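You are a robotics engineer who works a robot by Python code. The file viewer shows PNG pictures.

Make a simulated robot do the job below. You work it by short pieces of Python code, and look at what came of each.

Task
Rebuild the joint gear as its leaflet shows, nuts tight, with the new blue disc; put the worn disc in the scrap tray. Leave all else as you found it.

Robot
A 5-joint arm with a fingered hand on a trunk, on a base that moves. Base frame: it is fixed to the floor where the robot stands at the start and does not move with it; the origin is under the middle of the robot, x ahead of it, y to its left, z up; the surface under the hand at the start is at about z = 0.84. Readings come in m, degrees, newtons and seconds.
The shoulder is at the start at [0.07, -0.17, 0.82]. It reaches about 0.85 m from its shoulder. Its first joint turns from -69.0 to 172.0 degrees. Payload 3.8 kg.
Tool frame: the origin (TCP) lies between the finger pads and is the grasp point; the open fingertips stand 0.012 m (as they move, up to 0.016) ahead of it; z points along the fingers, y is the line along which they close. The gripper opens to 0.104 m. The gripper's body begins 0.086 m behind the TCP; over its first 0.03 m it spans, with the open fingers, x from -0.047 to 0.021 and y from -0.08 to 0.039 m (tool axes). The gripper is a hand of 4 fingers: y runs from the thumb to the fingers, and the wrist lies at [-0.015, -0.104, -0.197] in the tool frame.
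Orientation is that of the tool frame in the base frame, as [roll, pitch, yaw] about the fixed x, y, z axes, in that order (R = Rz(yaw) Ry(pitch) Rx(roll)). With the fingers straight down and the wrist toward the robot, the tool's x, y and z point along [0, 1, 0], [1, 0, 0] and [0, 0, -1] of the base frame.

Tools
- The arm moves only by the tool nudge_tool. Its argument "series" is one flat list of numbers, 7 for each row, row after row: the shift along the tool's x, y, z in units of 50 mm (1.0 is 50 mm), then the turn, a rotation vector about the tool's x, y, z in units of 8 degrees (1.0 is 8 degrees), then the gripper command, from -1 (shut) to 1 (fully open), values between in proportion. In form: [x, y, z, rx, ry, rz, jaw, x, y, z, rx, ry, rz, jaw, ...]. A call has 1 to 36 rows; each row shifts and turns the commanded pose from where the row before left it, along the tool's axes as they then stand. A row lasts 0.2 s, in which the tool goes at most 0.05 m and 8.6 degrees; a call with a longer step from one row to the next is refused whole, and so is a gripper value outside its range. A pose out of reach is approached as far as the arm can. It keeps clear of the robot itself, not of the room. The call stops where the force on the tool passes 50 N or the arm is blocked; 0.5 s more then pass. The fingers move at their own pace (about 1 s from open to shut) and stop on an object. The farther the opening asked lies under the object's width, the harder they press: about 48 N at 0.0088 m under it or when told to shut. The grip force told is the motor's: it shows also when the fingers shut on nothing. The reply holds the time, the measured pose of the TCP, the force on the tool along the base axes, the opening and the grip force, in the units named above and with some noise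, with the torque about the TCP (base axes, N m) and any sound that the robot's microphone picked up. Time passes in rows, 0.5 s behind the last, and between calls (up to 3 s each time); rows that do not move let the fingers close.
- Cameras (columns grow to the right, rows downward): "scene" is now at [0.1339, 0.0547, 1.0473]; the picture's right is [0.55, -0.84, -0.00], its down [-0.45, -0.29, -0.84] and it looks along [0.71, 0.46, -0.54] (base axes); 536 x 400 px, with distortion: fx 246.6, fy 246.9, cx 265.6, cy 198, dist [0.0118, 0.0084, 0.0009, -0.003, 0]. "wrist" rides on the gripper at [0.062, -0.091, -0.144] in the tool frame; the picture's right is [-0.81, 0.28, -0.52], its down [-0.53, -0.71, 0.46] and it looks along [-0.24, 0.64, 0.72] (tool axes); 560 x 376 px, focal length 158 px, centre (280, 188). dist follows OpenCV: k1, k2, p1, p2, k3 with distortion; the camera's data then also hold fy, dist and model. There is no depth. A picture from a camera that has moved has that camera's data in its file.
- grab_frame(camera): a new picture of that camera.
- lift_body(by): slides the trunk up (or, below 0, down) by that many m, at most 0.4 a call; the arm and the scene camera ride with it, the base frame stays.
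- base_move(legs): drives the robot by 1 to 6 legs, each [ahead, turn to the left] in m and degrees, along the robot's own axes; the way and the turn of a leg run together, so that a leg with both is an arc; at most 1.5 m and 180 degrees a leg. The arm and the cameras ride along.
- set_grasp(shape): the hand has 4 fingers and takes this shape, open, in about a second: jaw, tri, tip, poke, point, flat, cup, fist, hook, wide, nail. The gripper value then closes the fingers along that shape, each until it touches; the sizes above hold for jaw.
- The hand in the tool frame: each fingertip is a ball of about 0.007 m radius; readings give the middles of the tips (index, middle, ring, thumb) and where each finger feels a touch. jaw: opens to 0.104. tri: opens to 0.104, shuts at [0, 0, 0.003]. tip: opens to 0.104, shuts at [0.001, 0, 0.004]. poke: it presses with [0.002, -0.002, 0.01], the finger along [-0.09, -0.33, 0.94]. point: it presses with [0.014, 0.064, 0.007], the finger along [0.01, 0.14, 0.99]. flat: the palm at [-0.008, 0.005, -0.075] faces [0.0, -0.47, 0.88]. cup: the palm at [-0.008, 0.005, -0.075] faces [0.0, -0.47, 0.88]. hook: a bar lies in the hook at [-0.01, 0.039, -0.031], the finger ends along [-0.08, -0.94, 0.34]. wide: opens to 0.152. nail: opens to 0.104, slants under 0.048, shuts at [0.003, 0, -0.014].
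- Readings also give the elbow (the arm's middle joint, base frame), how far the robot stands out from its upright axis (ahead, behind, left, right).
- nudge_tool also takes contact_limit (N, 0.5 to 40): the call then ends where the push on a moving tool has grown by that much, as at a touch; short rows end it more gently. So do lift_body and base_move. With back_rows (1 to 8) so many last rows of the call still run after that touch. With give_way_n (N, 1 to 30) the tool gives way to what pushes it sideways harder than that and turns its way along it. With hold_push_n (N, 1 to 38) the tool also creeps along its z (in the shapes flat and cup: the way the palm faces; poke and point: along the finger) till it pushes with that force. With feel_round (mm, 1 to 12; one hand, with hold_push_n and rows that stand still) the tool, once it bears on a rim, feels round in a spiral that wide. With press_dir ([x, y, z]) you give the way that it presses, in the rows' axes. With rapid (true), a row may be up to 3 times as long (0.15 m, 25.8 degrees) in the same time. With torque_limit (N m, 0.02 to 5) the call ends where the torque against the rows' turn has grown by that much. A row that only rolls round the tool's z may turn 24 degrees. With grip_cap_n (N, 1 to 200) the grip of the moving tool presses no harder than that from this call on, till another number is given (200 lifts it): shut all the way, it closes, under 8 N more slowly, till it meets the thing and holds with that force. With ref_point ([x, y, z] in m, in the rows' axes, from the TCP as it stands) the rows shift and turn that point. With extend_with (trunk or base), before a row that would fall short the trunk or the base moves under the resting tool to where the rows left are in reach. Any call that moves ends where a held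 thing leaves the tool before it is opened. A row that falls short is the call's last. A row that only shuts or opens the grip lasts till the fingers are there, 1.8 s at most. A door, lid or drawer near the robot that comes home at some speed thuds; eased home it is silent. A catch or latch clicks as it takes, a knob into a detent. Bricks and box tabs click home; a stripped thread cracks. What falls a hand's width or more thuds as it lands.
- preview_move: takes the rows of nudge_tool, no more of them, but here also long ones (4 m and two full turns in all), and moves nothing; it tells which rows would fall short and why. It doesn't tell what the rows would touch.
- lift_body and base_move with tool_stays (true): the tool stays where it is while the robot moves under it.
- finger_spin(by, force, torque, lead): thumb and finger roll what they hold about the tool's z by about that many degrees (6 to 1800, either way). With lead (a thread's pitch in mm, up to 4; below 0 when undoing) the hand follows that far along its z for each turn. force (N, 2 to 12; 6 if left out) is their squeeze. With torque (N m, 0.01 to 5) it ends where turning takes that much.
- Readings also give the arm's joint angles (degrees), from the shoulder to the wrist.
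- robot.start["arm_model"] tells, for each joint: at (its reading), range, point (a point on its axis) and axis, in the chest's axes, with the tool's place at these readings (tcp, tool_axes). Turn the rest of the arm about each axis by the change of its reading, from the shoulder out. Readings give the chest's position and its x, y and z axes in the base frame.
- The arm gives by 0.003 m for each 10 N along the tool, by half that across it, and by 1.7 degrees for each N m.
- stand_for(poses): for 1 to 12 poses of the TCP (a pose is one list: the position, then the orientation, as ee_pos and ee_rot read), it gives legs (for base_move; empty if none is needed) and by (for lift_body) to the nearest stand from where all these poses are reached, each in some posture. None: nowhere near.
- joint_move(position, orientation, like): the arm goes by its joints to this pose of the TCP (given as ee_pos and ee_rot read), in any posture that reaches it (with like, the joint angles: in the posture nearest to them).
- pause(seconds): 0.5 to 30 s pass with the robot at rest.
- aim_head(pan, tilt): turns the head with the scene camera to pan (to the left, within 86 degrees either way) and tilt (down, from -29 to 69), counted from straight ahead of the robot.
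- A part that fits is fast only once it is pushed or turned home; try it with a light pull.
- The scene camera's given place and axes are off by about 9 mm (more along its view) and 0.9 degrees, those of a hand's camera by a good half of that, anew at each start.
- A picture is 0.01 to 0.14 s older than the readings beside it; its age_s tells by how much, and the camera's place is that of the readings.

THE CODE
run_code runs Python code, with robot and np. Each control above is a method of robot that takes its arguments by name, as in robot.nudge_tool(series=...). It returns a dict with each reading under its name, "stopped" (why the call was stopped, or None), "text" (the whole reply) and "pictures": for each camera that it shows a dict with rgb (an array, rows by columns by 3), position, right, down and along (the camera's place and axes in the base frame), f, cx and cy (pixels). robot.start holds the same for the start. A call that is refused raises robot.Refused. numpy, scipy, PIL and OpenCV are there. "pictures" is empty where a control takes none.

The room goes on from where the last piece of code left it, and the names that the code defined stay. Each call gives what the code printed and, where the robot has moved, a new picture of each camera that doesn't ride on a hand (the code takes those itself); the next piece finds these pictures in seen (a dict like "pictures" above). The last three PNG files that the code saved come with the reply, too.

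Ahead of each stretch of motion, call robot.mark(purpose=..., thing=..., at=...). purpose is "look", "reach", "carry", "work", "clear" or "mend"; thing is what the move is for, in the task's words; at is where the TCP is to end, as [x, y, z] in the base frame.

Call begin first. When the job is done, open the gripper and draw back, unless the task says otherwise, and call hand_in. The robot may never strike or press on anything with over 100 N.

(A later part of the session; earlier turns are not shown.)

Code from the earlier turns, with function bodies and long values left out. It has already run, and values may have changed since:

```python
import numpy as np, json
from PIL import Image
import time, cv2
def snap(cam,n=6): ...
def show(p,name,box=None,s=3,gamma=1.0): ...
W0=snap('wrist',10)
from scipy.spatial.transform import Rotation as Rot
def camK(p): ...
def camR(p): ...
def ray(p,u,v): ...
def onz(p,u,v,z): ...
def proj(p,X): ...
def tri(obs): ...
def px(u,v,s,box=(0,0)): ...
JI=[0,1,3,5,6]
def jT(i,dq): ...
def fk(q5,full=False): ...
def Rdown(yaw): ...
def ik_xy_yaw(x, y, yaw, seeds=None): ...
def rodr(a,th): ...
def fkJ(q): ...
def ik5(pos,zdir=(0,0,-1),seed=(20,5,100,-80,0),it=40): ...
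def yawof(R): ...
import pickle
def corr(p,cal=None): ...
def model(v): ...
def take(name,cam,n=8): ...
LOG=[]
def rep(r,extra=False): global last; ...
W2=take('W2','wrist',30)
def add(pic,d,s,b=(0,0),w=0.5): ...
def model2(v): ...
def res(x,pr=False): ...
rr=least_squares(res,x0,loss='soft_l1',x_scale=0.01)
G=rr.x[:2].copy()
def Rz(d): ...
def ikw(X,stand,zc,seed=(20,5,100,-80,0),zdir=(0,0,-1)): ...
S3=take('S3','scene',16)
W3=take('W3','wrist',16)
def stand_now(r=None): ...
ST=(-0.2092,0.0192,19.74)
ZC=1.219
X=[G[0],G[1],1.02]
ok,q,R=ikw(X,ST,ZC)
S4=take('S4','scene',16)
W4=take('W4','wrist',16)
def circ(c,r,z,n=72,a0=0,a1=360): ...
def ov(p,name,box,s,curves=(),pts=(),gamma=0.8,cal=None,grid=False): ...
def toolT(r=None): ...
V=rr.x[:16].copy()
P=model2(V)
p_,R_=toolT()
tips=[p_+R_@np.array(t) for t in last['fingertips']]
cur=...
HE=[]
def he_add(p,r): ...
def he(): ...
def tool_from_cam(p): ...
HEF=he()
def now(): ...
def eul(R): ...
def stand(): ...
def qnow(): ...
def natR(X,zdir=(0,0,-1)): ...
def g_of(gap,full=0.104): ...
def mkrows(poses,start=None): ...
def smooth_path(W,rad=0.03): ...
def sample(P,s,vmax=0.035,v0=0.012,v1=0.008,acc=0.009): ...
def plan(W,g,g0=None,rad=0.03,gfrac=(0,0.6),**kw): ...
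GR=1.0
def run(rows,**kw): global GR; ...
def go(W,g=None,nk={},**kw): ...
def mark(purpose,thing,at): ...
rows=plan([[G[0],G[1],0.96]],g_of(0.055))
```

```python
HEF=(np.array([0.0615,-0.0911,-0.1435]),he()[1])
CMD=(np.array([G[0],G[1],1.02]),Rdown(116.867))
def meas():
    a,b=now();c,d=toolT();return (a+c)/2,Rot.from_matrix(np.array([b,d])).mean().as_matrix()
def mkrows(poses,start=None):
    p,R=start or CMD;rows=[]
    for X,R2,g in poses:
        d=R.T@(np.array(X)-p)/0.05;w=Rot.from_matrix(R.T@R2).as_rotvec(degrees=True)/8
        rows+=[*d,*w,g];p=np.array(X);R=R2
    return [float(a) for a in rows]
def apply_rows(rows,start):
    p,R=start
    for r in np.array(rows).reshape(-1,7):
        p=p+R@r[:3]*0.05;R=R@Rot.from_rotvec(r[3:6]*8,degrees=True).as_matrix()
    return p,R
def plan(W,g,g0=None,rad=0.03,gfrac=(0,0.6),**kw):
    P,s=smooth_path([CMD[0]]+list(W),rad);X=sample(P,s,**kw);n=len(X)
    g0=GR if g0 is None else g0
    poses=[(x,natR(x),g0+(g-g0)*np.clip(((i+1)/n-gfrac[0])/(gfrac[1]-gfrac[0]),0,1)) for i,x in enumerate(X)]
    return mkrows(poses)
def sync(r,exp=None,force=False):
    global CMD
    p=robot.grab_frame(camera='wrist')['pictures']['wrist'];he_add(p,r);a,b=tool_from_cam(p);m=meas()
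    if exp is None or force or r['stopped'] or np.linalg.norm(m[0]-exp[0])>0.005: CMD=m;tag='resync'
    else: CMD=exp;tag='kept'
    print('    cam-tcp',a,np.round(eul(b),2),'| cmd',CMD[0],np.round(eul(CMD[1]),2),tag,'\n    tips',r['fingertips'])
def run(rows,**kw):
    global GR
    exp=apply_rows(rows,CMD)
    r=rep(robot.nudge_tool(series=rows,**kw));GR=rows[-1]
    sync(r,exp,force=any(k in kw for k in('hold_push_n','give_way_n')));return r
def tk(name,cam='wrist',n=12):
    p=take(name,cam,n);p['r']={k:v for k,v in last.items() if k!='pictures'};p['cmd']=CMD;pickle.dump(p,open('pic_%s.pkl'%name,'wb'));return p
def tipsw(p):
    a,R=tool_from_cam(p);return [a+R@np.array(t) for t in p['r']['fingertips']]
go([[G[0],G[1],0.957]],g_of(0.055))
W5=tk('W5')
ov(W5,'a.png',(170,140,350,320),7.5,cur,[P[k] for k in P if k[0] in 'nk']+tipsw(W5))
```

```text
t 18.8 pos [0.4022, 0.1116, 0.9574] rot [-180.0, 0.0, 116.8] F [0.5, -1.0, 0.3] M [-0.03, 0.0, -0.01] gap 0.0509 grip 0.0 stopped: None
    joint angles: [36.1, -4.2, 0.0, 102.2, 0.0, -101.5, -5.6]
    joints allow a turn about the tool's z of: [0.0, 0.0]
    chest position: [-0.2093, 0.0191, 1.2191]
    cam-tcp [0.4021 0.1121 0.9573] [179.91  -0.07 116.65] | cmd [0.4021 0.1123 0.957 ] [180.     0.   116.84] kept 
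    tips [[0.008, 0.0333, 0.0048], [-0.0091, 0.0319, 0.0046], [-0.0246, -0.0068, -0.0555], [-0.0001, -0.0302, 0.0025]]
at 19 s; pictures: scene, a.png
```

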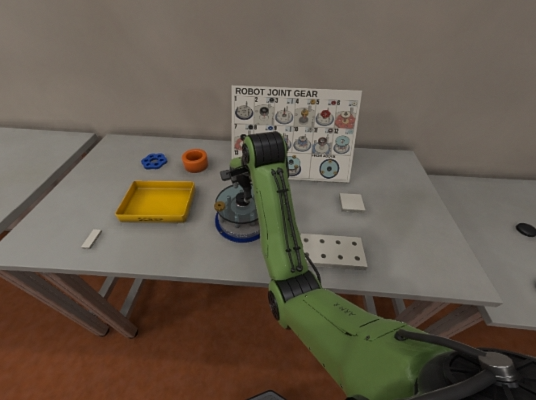

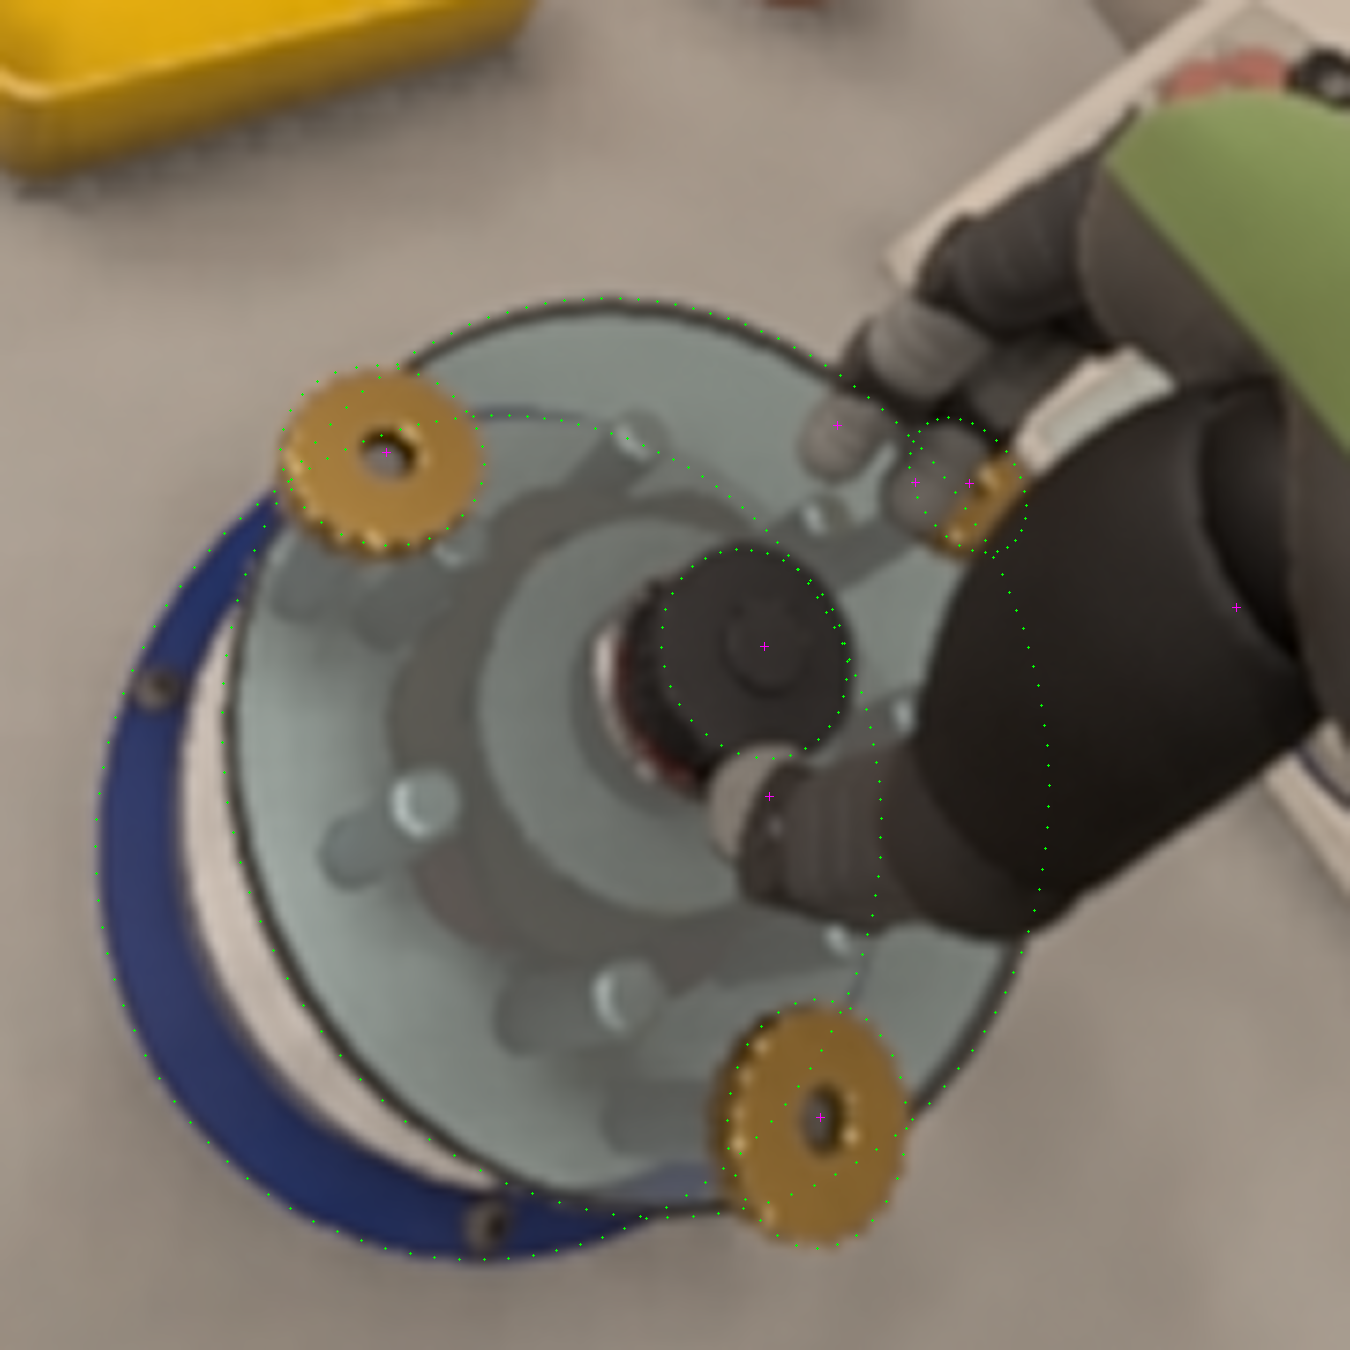

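```python
def hold(g,n=1,**kw): return run([0.,0,0,0,0,0,float(g)]*n,**kw)
go([[G[0],G[1],0.9315]],nk=dict(contact_limit=4),vmax=0.012)
hold(-1,3,grip_cap_n=20)
W6=tk('W6')
ov(W6,'a.png',(170,140,350,320),7.5,cur,[P[k] for k in P if k[0] in 'nk']+tipsw(W6))
```

```text
t 20.3 pos [0.402, 0.1119, 0.9312] rot [-180.0, 0.0, 116.7] F [-0.6, 0.2, 0.8] M [0.01, 0.01, 0.0] gap 0.054 grip 0.0 stopped: None
    joint angles: [33.3, -4.1, 0.0, 101.0, 0.0, -97.6, -5.8]
    joints allow a turn about the tool's z of: [0.0, 0.0]
    chest position: [-0.2093, 0.019, 1.2191]
    cam-tcp [0.4017 0.1119 0.9313] [180.    -0.06 116.66] | cmd [0.4021 0.1123 0.9315] [180.    -0.   116.74] kept 
    tips [[0.0086, 0.0351, 0.0043], [-0.0096, 0.0343, 0.0036], [-0.0256, -0.0064, -0.055], [0.0002, -0.0354, 0.0031]]
t 22.6 pos [0.4031, 0.1126, 0.931] rot [179.7, 0.1, 116.6] F [2.0, 0.5, 0.1] M [0.07, -0.11, 0.01] gap 0.0257 grip 20.0 stopped: None
    mean force: [0.97, 0.02, 0.18]
    touch: [[0.0078, 0.0167, 0.0034], [-0.0065, 0.0171, 0.0102], -, [0.0009, -0.0174, 0.0008]]
    joint angles: [33.2, -4.1, 0.0, 101.1, 0.0, -97.3, -5.8]
    joints allow a turn about the tool's z of: [0.0, 0.0]
    chest position: [-0.2089, 0.0192, 1.2191]
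    cam-tcp [0.4033 0.1118 0.9325] [179.58   0.05 116.62] | cmd [0.4021 0.1123 0.9315] [180.    -0.   116.74] kept 
    tips [[0.0089, 0.0198, 0.0035], [-0.0087, 0.0191, 0.0046], [-0.0246, -0.0065, -0.0635], [-0.0001, -0.0211, 0.0024]]
at 23 s; pictures: scene, a.png
```

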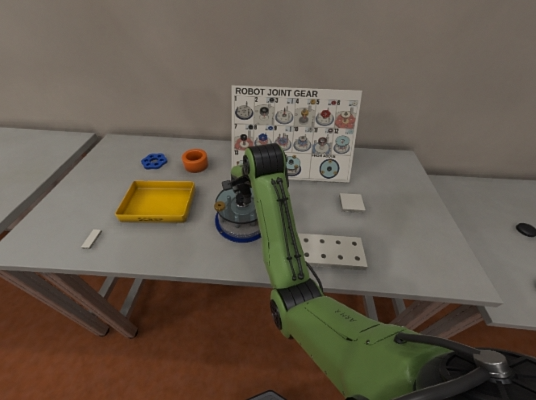

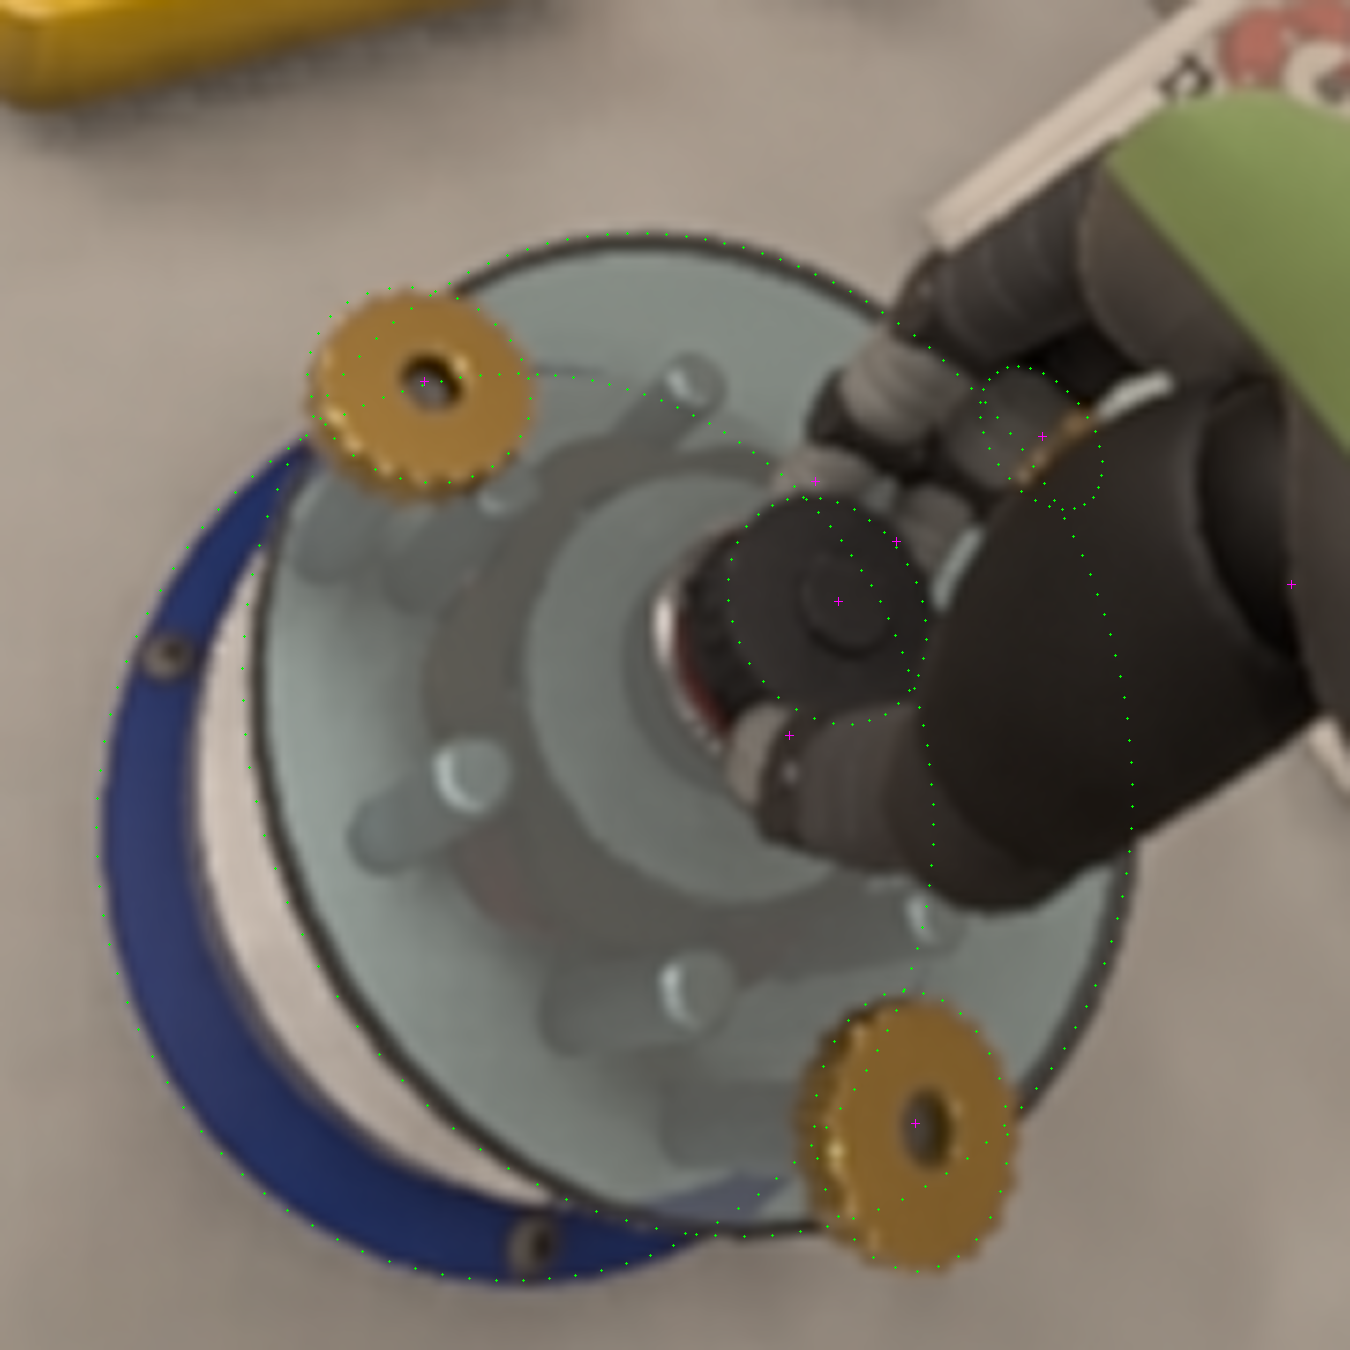

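```python
mark('work','knob of the joint gear',[G[0],G[1],0.965])
go([[G[0],G[1],0.965]],nk=dict(contact_limit=20),vmax=0.005,v0=0.003,v1=0.005)
W7=tk('W7');S7=tk('S7','scene')
ov(W7,'a.png',(170,140,350,320),7.5,cur[:2],[P[k] for k in P if k[0] in 'n']+tipsw(W7))
show(S7,'b.png',box=(205,160,295,250),s=10,gamma=0.7)
```

```text
t 24.5 pos [0.4027, 0.111, 0.9654] rot [179.8, 0.0, 116.7] F [2.0, -0.4, -2.7] M [0.03, -0.15, -0.01] gap 0.0247 grip 20.0 stopped: None
    touch: [[0.008, 0.0167, 0.0036], [-0.0047, 0.0171, 0.0103], -, [0.001, -0.017, 0.0006]]
    joint angles: [36.9, -4.2, 0.0, 102.7, 0.0, -102.5, -5.5]
    joints allow a turn about the tool's z of: [0.0, 0.0]
    chest position: [-0.2087, 0.0191, 1.2191]
    cam-tcp [0.401  0.1117 0.9637] [179.73  -0.06 116.7 ] | cmd [0.4021 0.1123 0.965 ] [180.    -0.   116.86] kept 
    tips [[0.0095, 0.0202, 0.0035], [-0.0087, 0.0191, 0.0046], [-0.0249, -0.0056, -0.0656], [-0.0001, -0.0211, 0.0024]]
at 24 s; pictures: scene, a.png, b.png
```

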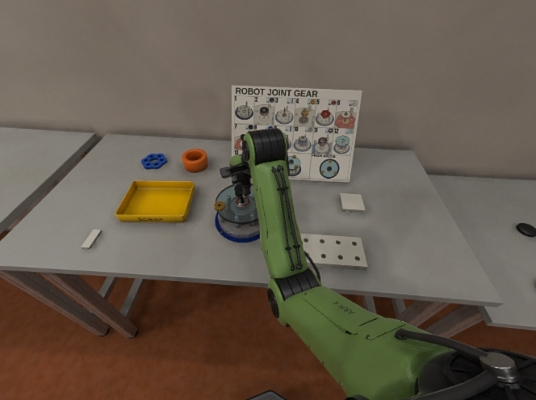

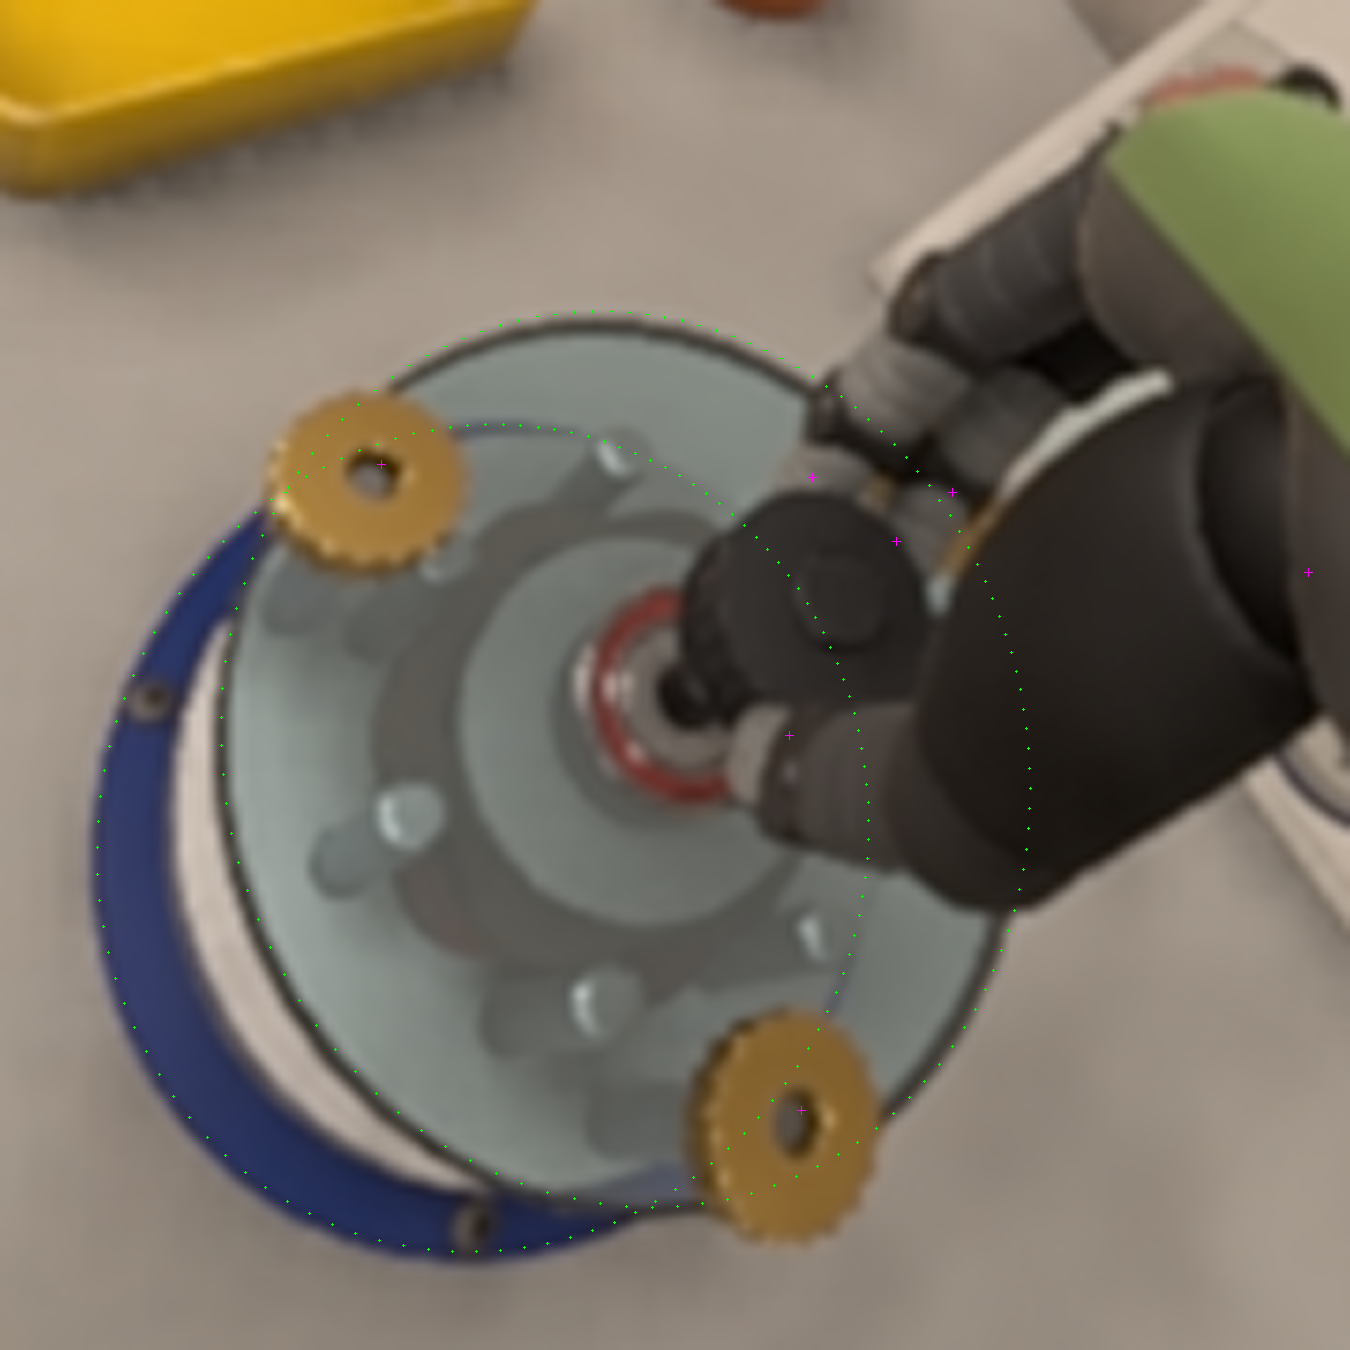

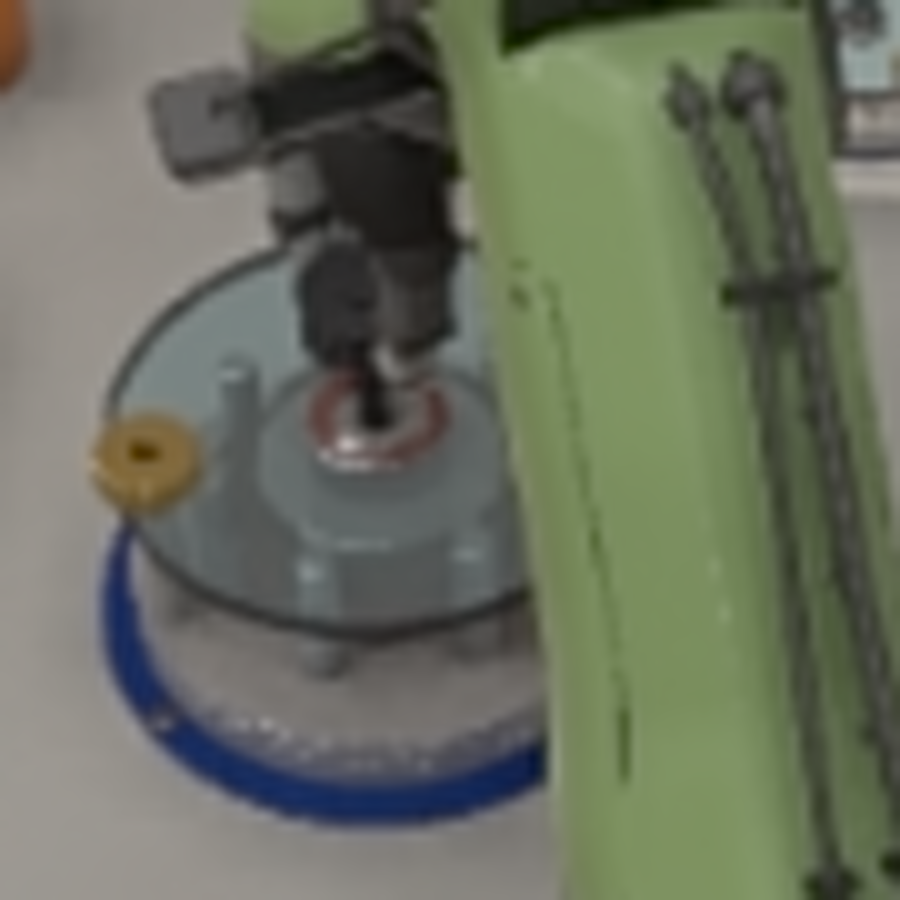

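```python
W7=tk('W7',n=40);S7=tk('S7','scene',n=40)
cv=[circ(G,0.004,z,16) for z in (0.916,0.931)]+[circ(G,0.016,0.9505,40),circ(G,0.0175,0.966,40)]
a=ov(W7,None,(240,195,305,255),12,gamma=0.5);b=ov(W7,None,(240,195,305,255),12,cv,gamma=0.5)
Image.fromarray(np.hstack([a,b])).save('a.png')
a=ov(S7,None,(225,178,260,213),22,gamma=0.5);b=ov(S7,None,(225,178,260,213),22,cv,gamma=0.5)
Image.fromarray(np.hstack([a,b])).save('b.png')
rep(robot.pause(seconds=1.0))
```

```text
t 25.5 pos [0.4029, 0.1108, 0.9655] rot [179.7, 0.0, 116.7] F [1.3, 0.2, -2.1] M [0.04, -0.15, 0.01] gap 0.0238 grip 19.9 stopped: None
    mean force: [1.58, 0.06, -1.65]
    touch: [[0.0086, 0.0157, 0.0039], [-0.0059, 0.017, 0.0099], -, [0.0019, -0.017, 0.001]]
    joint angles: [36.9, -4.2, 0.0, 102.7, 0.0, -102.5, -5.6]
    chest position: [-0.2088, 0.0191, 1.2191]
at 26 s; pictures: scene, a.png, b.png
```

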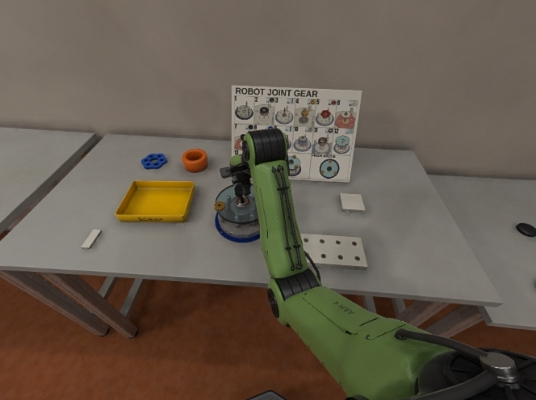

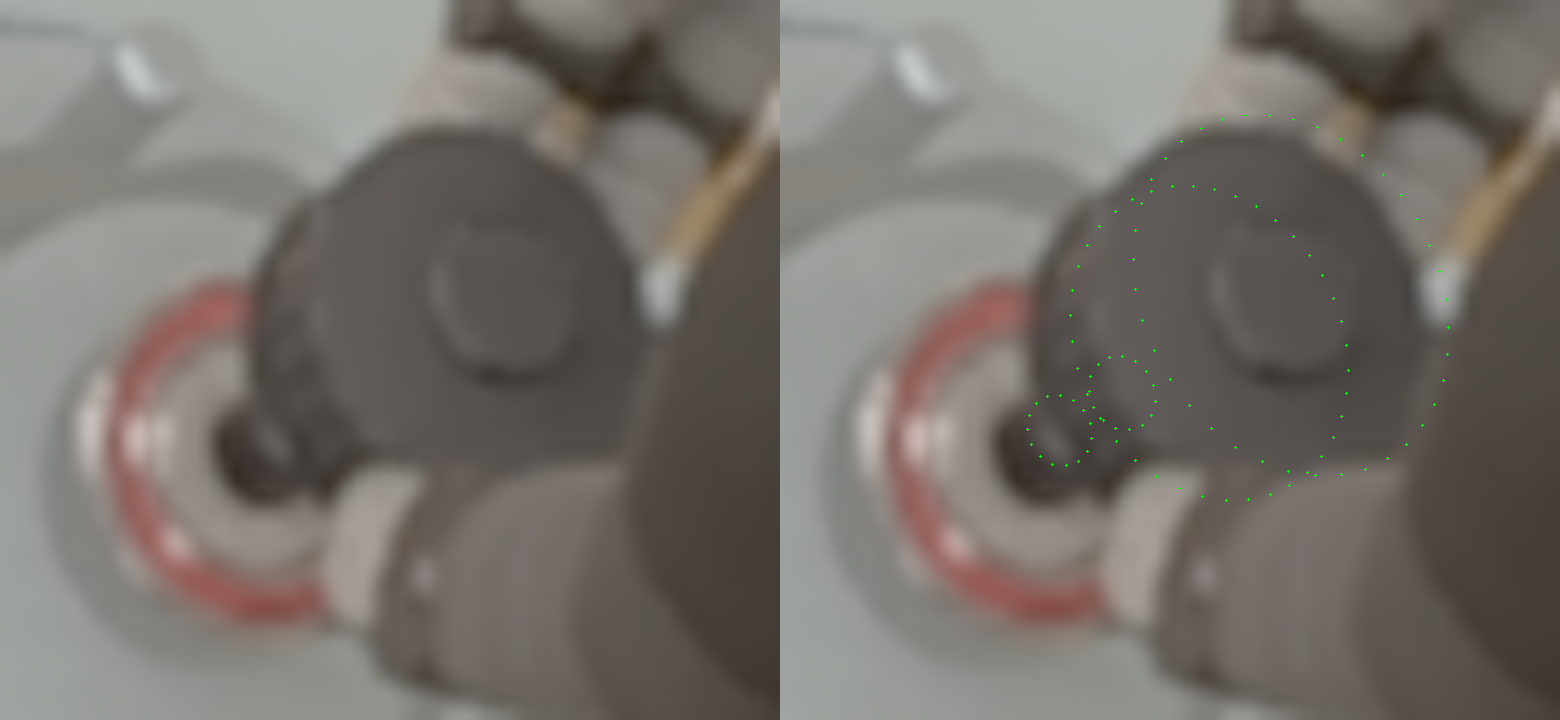

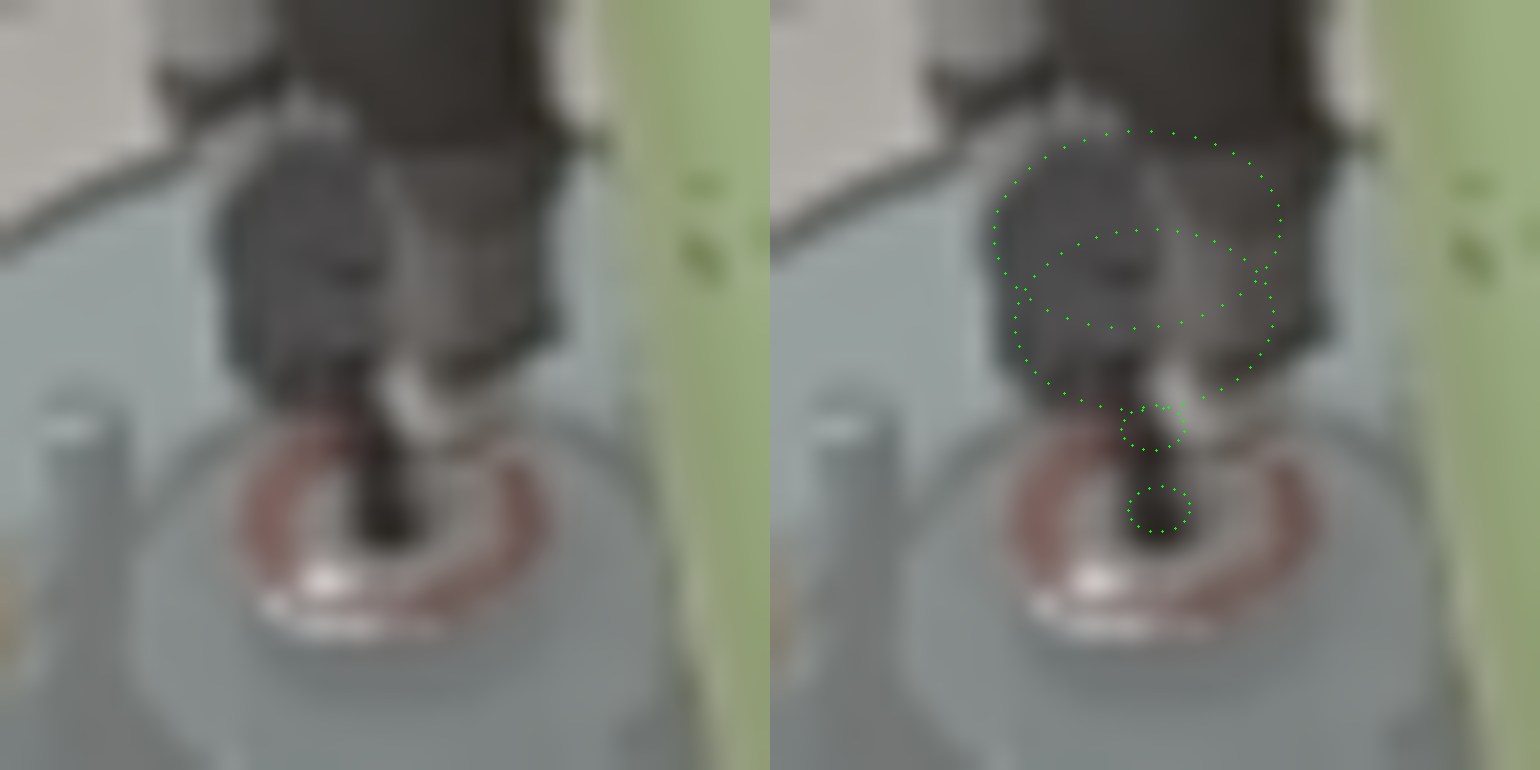

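```python
mark('mend','shaft and knob of the joint gear',[G[0],G[1],0.9315])
go([[G[0],G[1],0.9315]],nk=dict(contact_limit=8),vmax=0.004,v0=0.003,v1=0.003)
W8=tk('W8')
ov(W8,'a.png',(170,140,350,320),7.5,cur,[P[k] for k in P if k[0] in 'nk']+tipsw(W8))
```

```text
t 27.8 pos [0.4029, 0.1122, 0.9441] rot [179.6, 0.0, 116.6] F [2.0, 0.7, 2.3] M [0.0, -0.1, 0.01] gap 0.024 grip 19.7 stopped: stopped in row 9: the force on the tool changed by as much as was asked; the commanded pose now lies on the row's line, as far along as the tool got
    touch: [[0.0079, 0.0163, 0.0038], [-0.0061, 0.0155, 0.01], -, [0.0027, -0.0167, 0.0017]]
    joint angles: [34.5, -4.1, 0.0, 101.7, 0.0, -98.9, -5.7]
    joints allow a turn about the tool's z of: [0.0, 0.0]
    chest position: [-0.2095, 0.019, 1.219]
    stopped in row 9: the force on the tool changed by as much as was asked; the commanded pose now lies on the row's line, as far along as the tool got
    cam-tcp [0.4021 0.1132 0.943 ] [179.45   0.12 116.64] | cmd [0.4025 0.1127 0.9436] [179.53   0.06 116.62] resync 
    tips [[0.0087, 0.0196, 0.0042], [-0.0088, 0.0171, 0.0034], [-0.0249, -0.0056, -0.0656], [0.0017, -0.0213, 0.002]]
at 28 s; pictures: scene, a.png
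```

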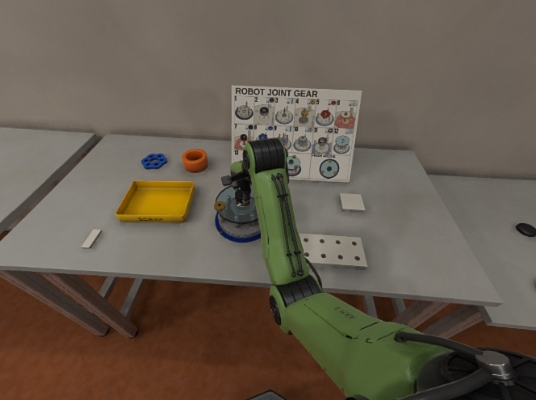

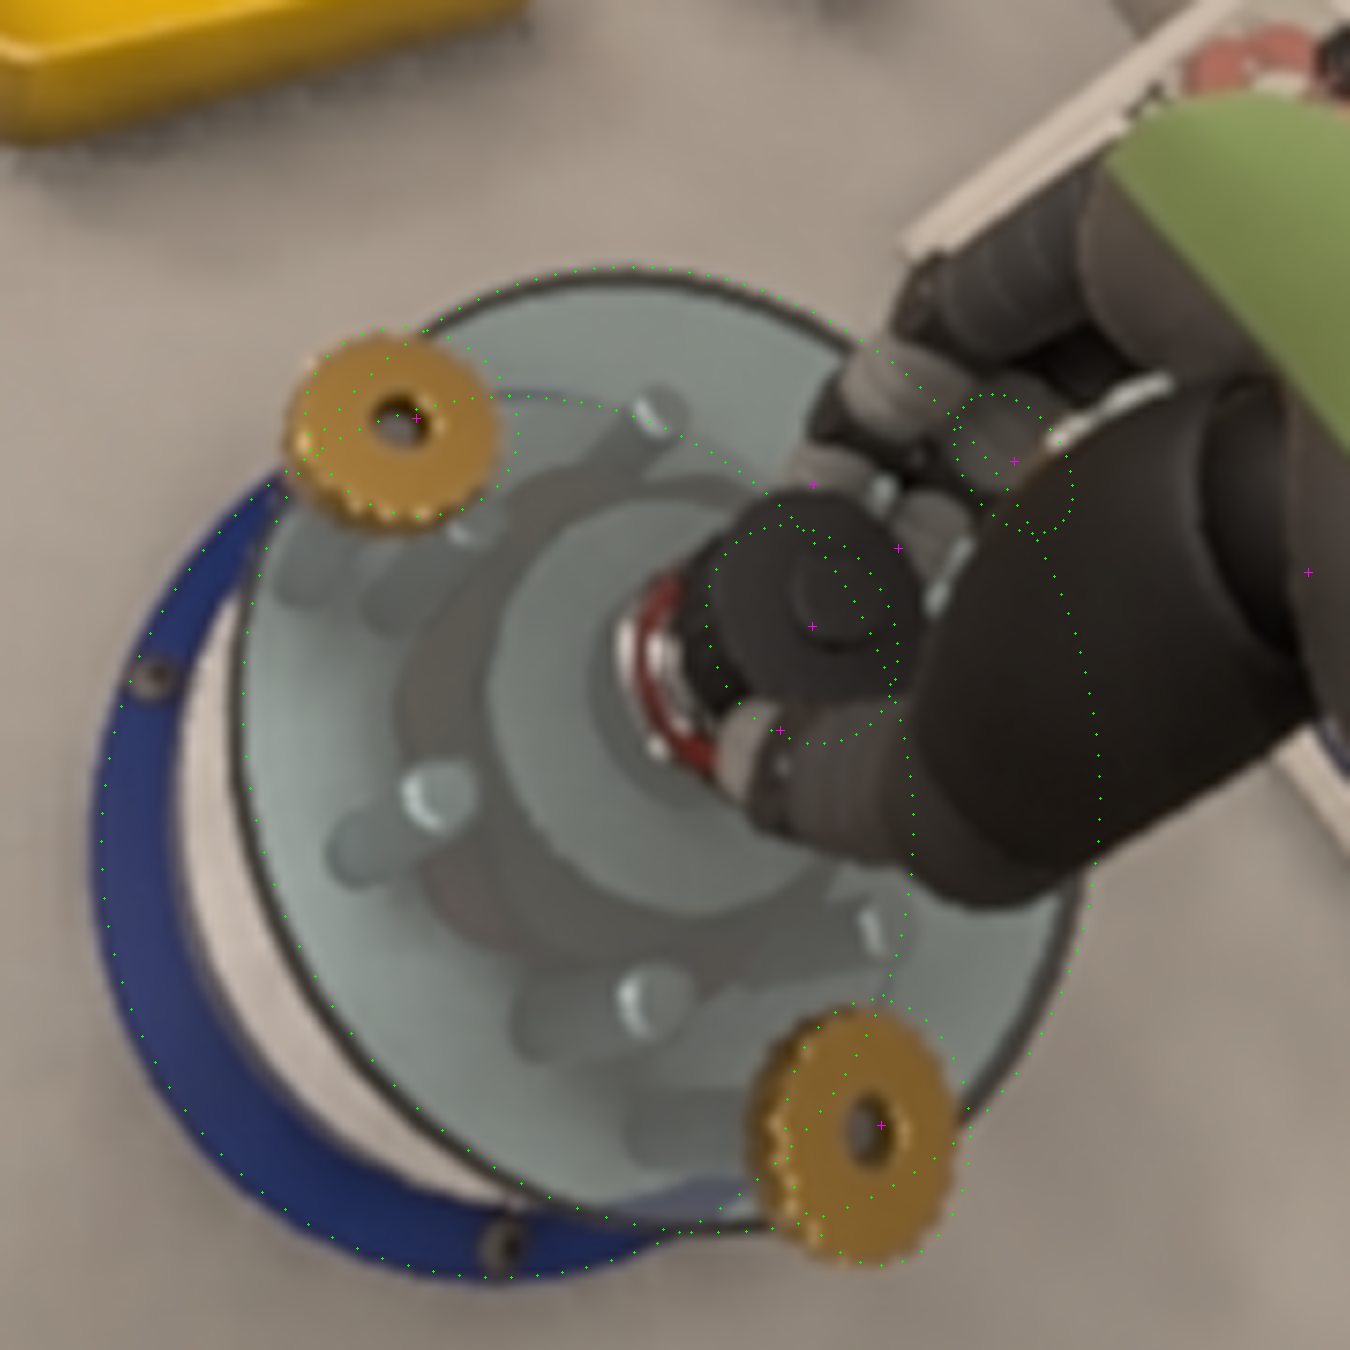

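```python
def sync(r,exp=None,force=False,rows=None,start=None):
    global CMD
    p=robot.grab_frame(camera='wrist')['pictures']['wrist'];he_add(p,r);a,b=tool_from_cam(p);m=meas()
    if r['stopped'] and "row's line" in r['stopped'] and not force:
        import re
        k=int(re.search(r'row (\d+)',r['stopped']).group(1))
        A=apply_rows(rows[:7*(k-1)],start);B=apply_rows(rows[:7*k],start);d=B[0]-A[0]
        t=(m[0]-A[0])@d/max(d@d,1e-12);CMD=(A[0]+t*d,B[1]);tag='on line'
    elif force and exp is not None:
        z=exp[1][:,2];dd=m[0]-exp[0];lat=dd-z*(dd@z)
        CMD=(exp[0]+z*(dd@z),exp[1]) if np.linalg.norm(lat)<0.0015 else (m[0],exp[1]);tag='push'
    elif exp is None or r['stopped'] or np.linalg.norm(m[0]-exp[0])>0.005: CMD=m;tag='resync'
    else: CMD=exp;tag='kept'
    print('    cam-tcp',a,np.round(eul(b),2),'| cmd',CMD[0],np.round(eul(CMD[1]),2),tag,'\n    tips',r['fingertips'])
def run(rows,**kw):
    global GR
    st=CMD;exp=apply_rows(rows,CMD)
    r=rep(robot.nudge_tool(series=[float(a) for a in rows],**kw));GR=rows[-1]
    sync(r,exp,force=any(k in kw for k in('hold_push_n','give_way_n')),rows=rows,start=st);return r
CMD=(np.array([G[0],G[1],0.9437]),Rdown(116.78))
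run([0,0.0007/0.05,0,0,0,0,-1]+[0,0,0,0,0,0,-1]*6,hold_push_n=7)
```

```text
t 29.5 pos [0.4033, 0.1123, 0.9353] rot [179.7, 0.0, 116.5] F [2.5, 1.5, -0.1] M [-0.01, -0.22, -0.01] gap 0.0239 grip 19.9 stopped: None
    mean force: [2.47, -0.36, 2.77]
    touch: [[0.008, 0.0159, 0.0039], [-0.0063, 0.0154, 0.0098], -, [0.0005, -0.0166, 0.0008]]
    joint angles: [33.7, -4.1, 0.0, 101.3, 0.0, -97.8, -5.7]
    joints allow a turn about the tool's z of: [0.0, 0.0]
    chest position: [-0.2088, 0.0191, 1.219]
    cam-tcp [0.4036 0.1124 0.9347] [179.58  -0.07 116.52] | cmd [0.4027 0.1126 0.935 ] [180.     0.   116.78] push 
    tips [[0.0087, 0.0196, 0.0042], [-0.0095, 0.0178, 0.0039], [-0.0249, -0.0056, -0.0656], [0.0005, -0.0208, 0.0037]]
at 29 s; pictures: scene
```

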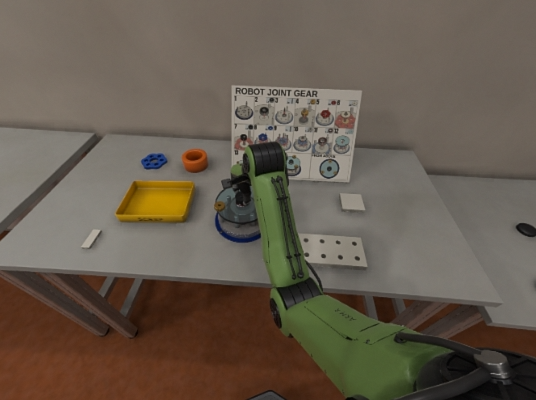

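```python
run([0,0,0,0,0,0,-1]*8,hold_push_n=4,grip_cap_n=6)
W9=tk('W9')
ov(W9,'a.png',(170,140,350,320),7.5,cur,[P[k] for k in P if k[0] in 'nk']+tipsw(W9))
```

```text
t 31.2 pos [0.4029, 0.1128, 0.9315] rot [179.6, 0.0, 116.6] F [1.3, -1.0, 3.8] M [0.01, -0.15, -0.04] gap 0.0266 grip 6.1 stopped: None
    mean force: [2.38, -0.55, 2.11]
    touch: [[0.008, 0.0155, 0.0044], [-0.0063, 0.017, 0.008], -, [0.0025, -0.0183, 0.0014]]
    joint angles: [33.3, -4.2, 0.0, 100.8, 0.0, -96.9, -5.7]
    joints allow a turn about the tool's z of: [0.0, 0.0]
    chest position: [-0.2099, 0.0198, 1.2179]
    cam-tcp [0.4043 0.1129 0.9312] [179.61  -0.01 116.51] | cmd [0.4027 0.1126 0.9314] [180.     0.   116.78] push 
    tips [[0.0087, 0.0196, 0.0042], [-0.0094, 0.0182, 0.0031], [-0.0249, -0.0056, -0.0656], [0.0, -0.0232, 0.0028]]
at 31 s; pictures: scene, a.png
```

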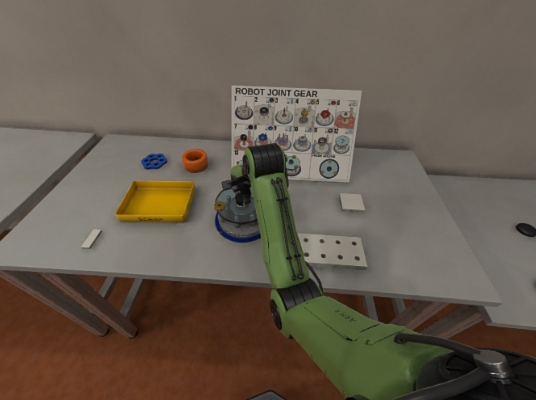

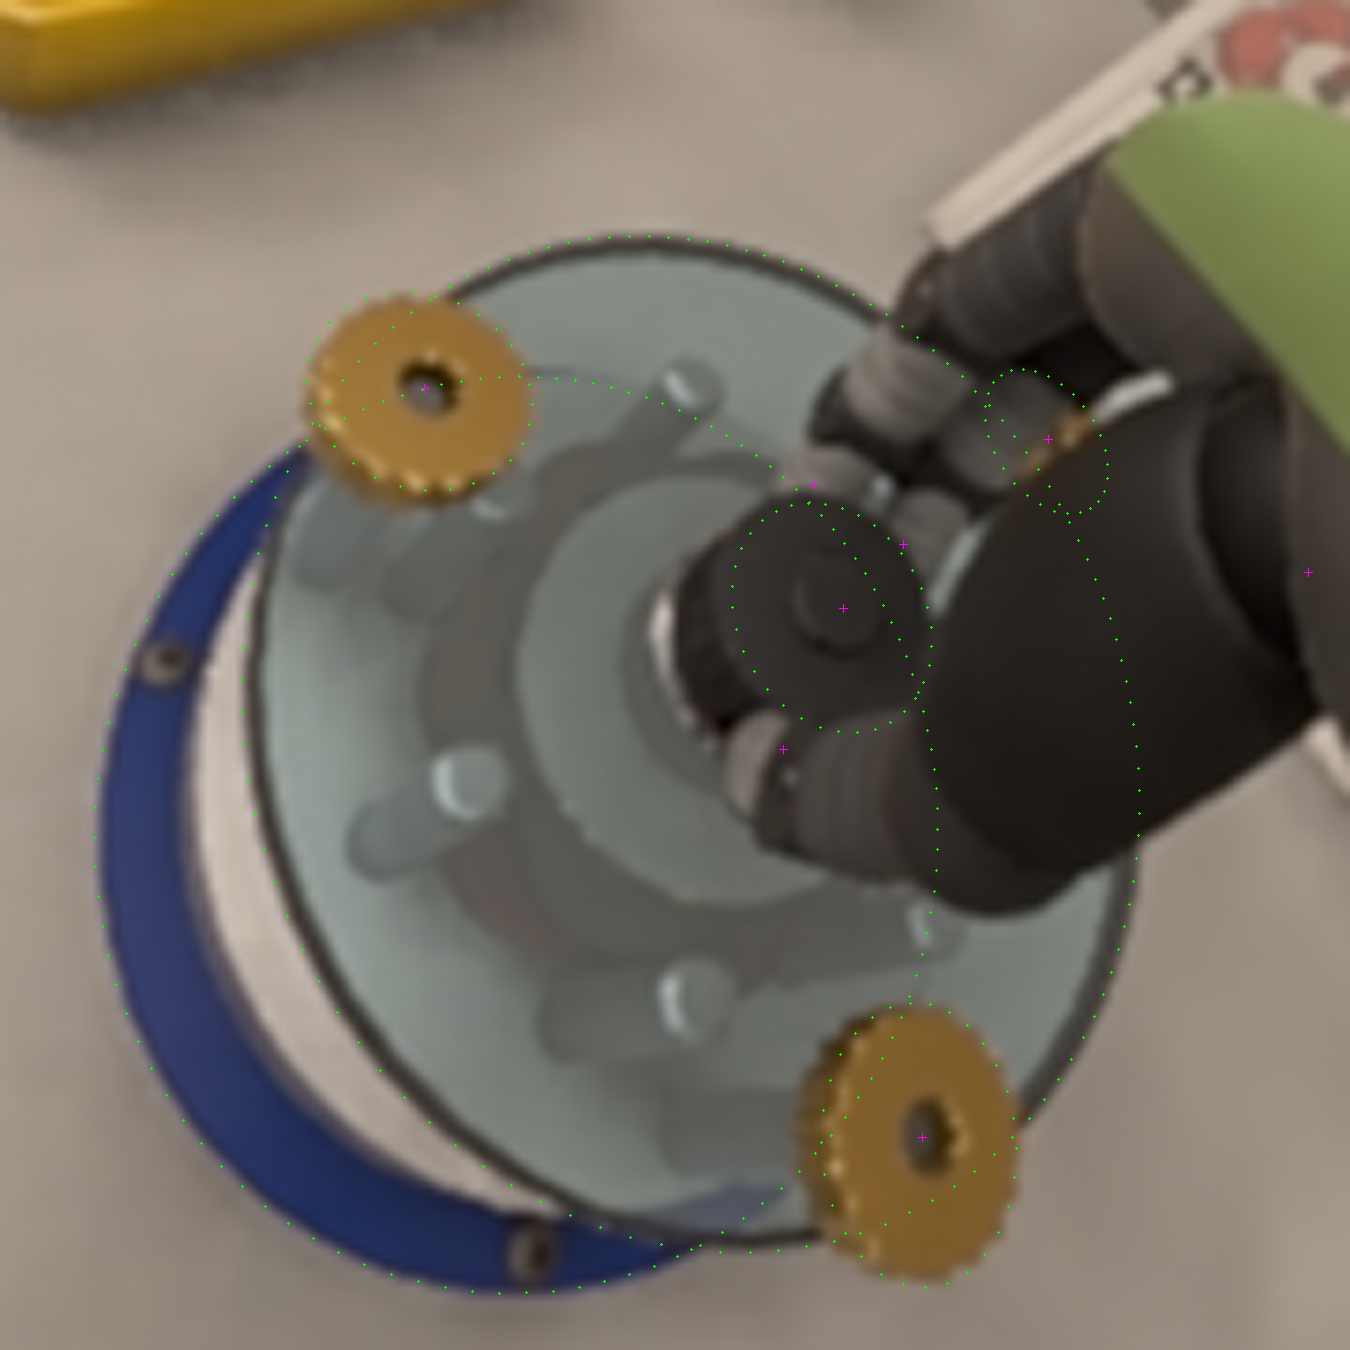

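```python
CMD=(np.array([0.4027,0.1126,0.9306]),CMD[1])
hold(g_of(0.045),4)
W10=tk('W10',n=24)
ov(W10,'a.png',(170,140,350,320),7.5,cur,[P[k] for k in P if k[0] in 'nk']+tipsw(W10))
a=[ov(w,None,(245,190,305,255),8,gamma=0.5) for w in (W6,W9,W10)]
Image.fromarray(np.hstack(a)).save('b.png')
```

```text
t 33.4 pos [0.4029, 0.1128, 0.9314] rot [179.6, 0.0, 116.6] F [-1.1, -0.7, -0.5] M [-0.01, -0.01, 0.01] gap 0.0447 grip 0.0 stopped: None
    mean force: [0.19, -0.17, 0.32]
    joint angles: [33.3, -4.1, 0.0, 100.9, 0.0, -96.9, -5.7]
    joints allow a turn about the tool's z of: [0.0, 0.0]
    chest position: [-0.2097, 0.0201, 1.2179]
    cam-tcp [0.4044 0.113  0.9311] [179.61   0.01 116.49] | cmd [0.4027 0.1126 0.9306] [180.     0.   116.78] kept 
    tips [[0.009, 0.0291, 0.0041], [-0.0088, 0.0301, 0.0034], [-0.0251, -0.0068, -0.0571], [0.0003, -0.0315, 0.0033]]
at 33 s; pictures: scene, a.png, b.png
```

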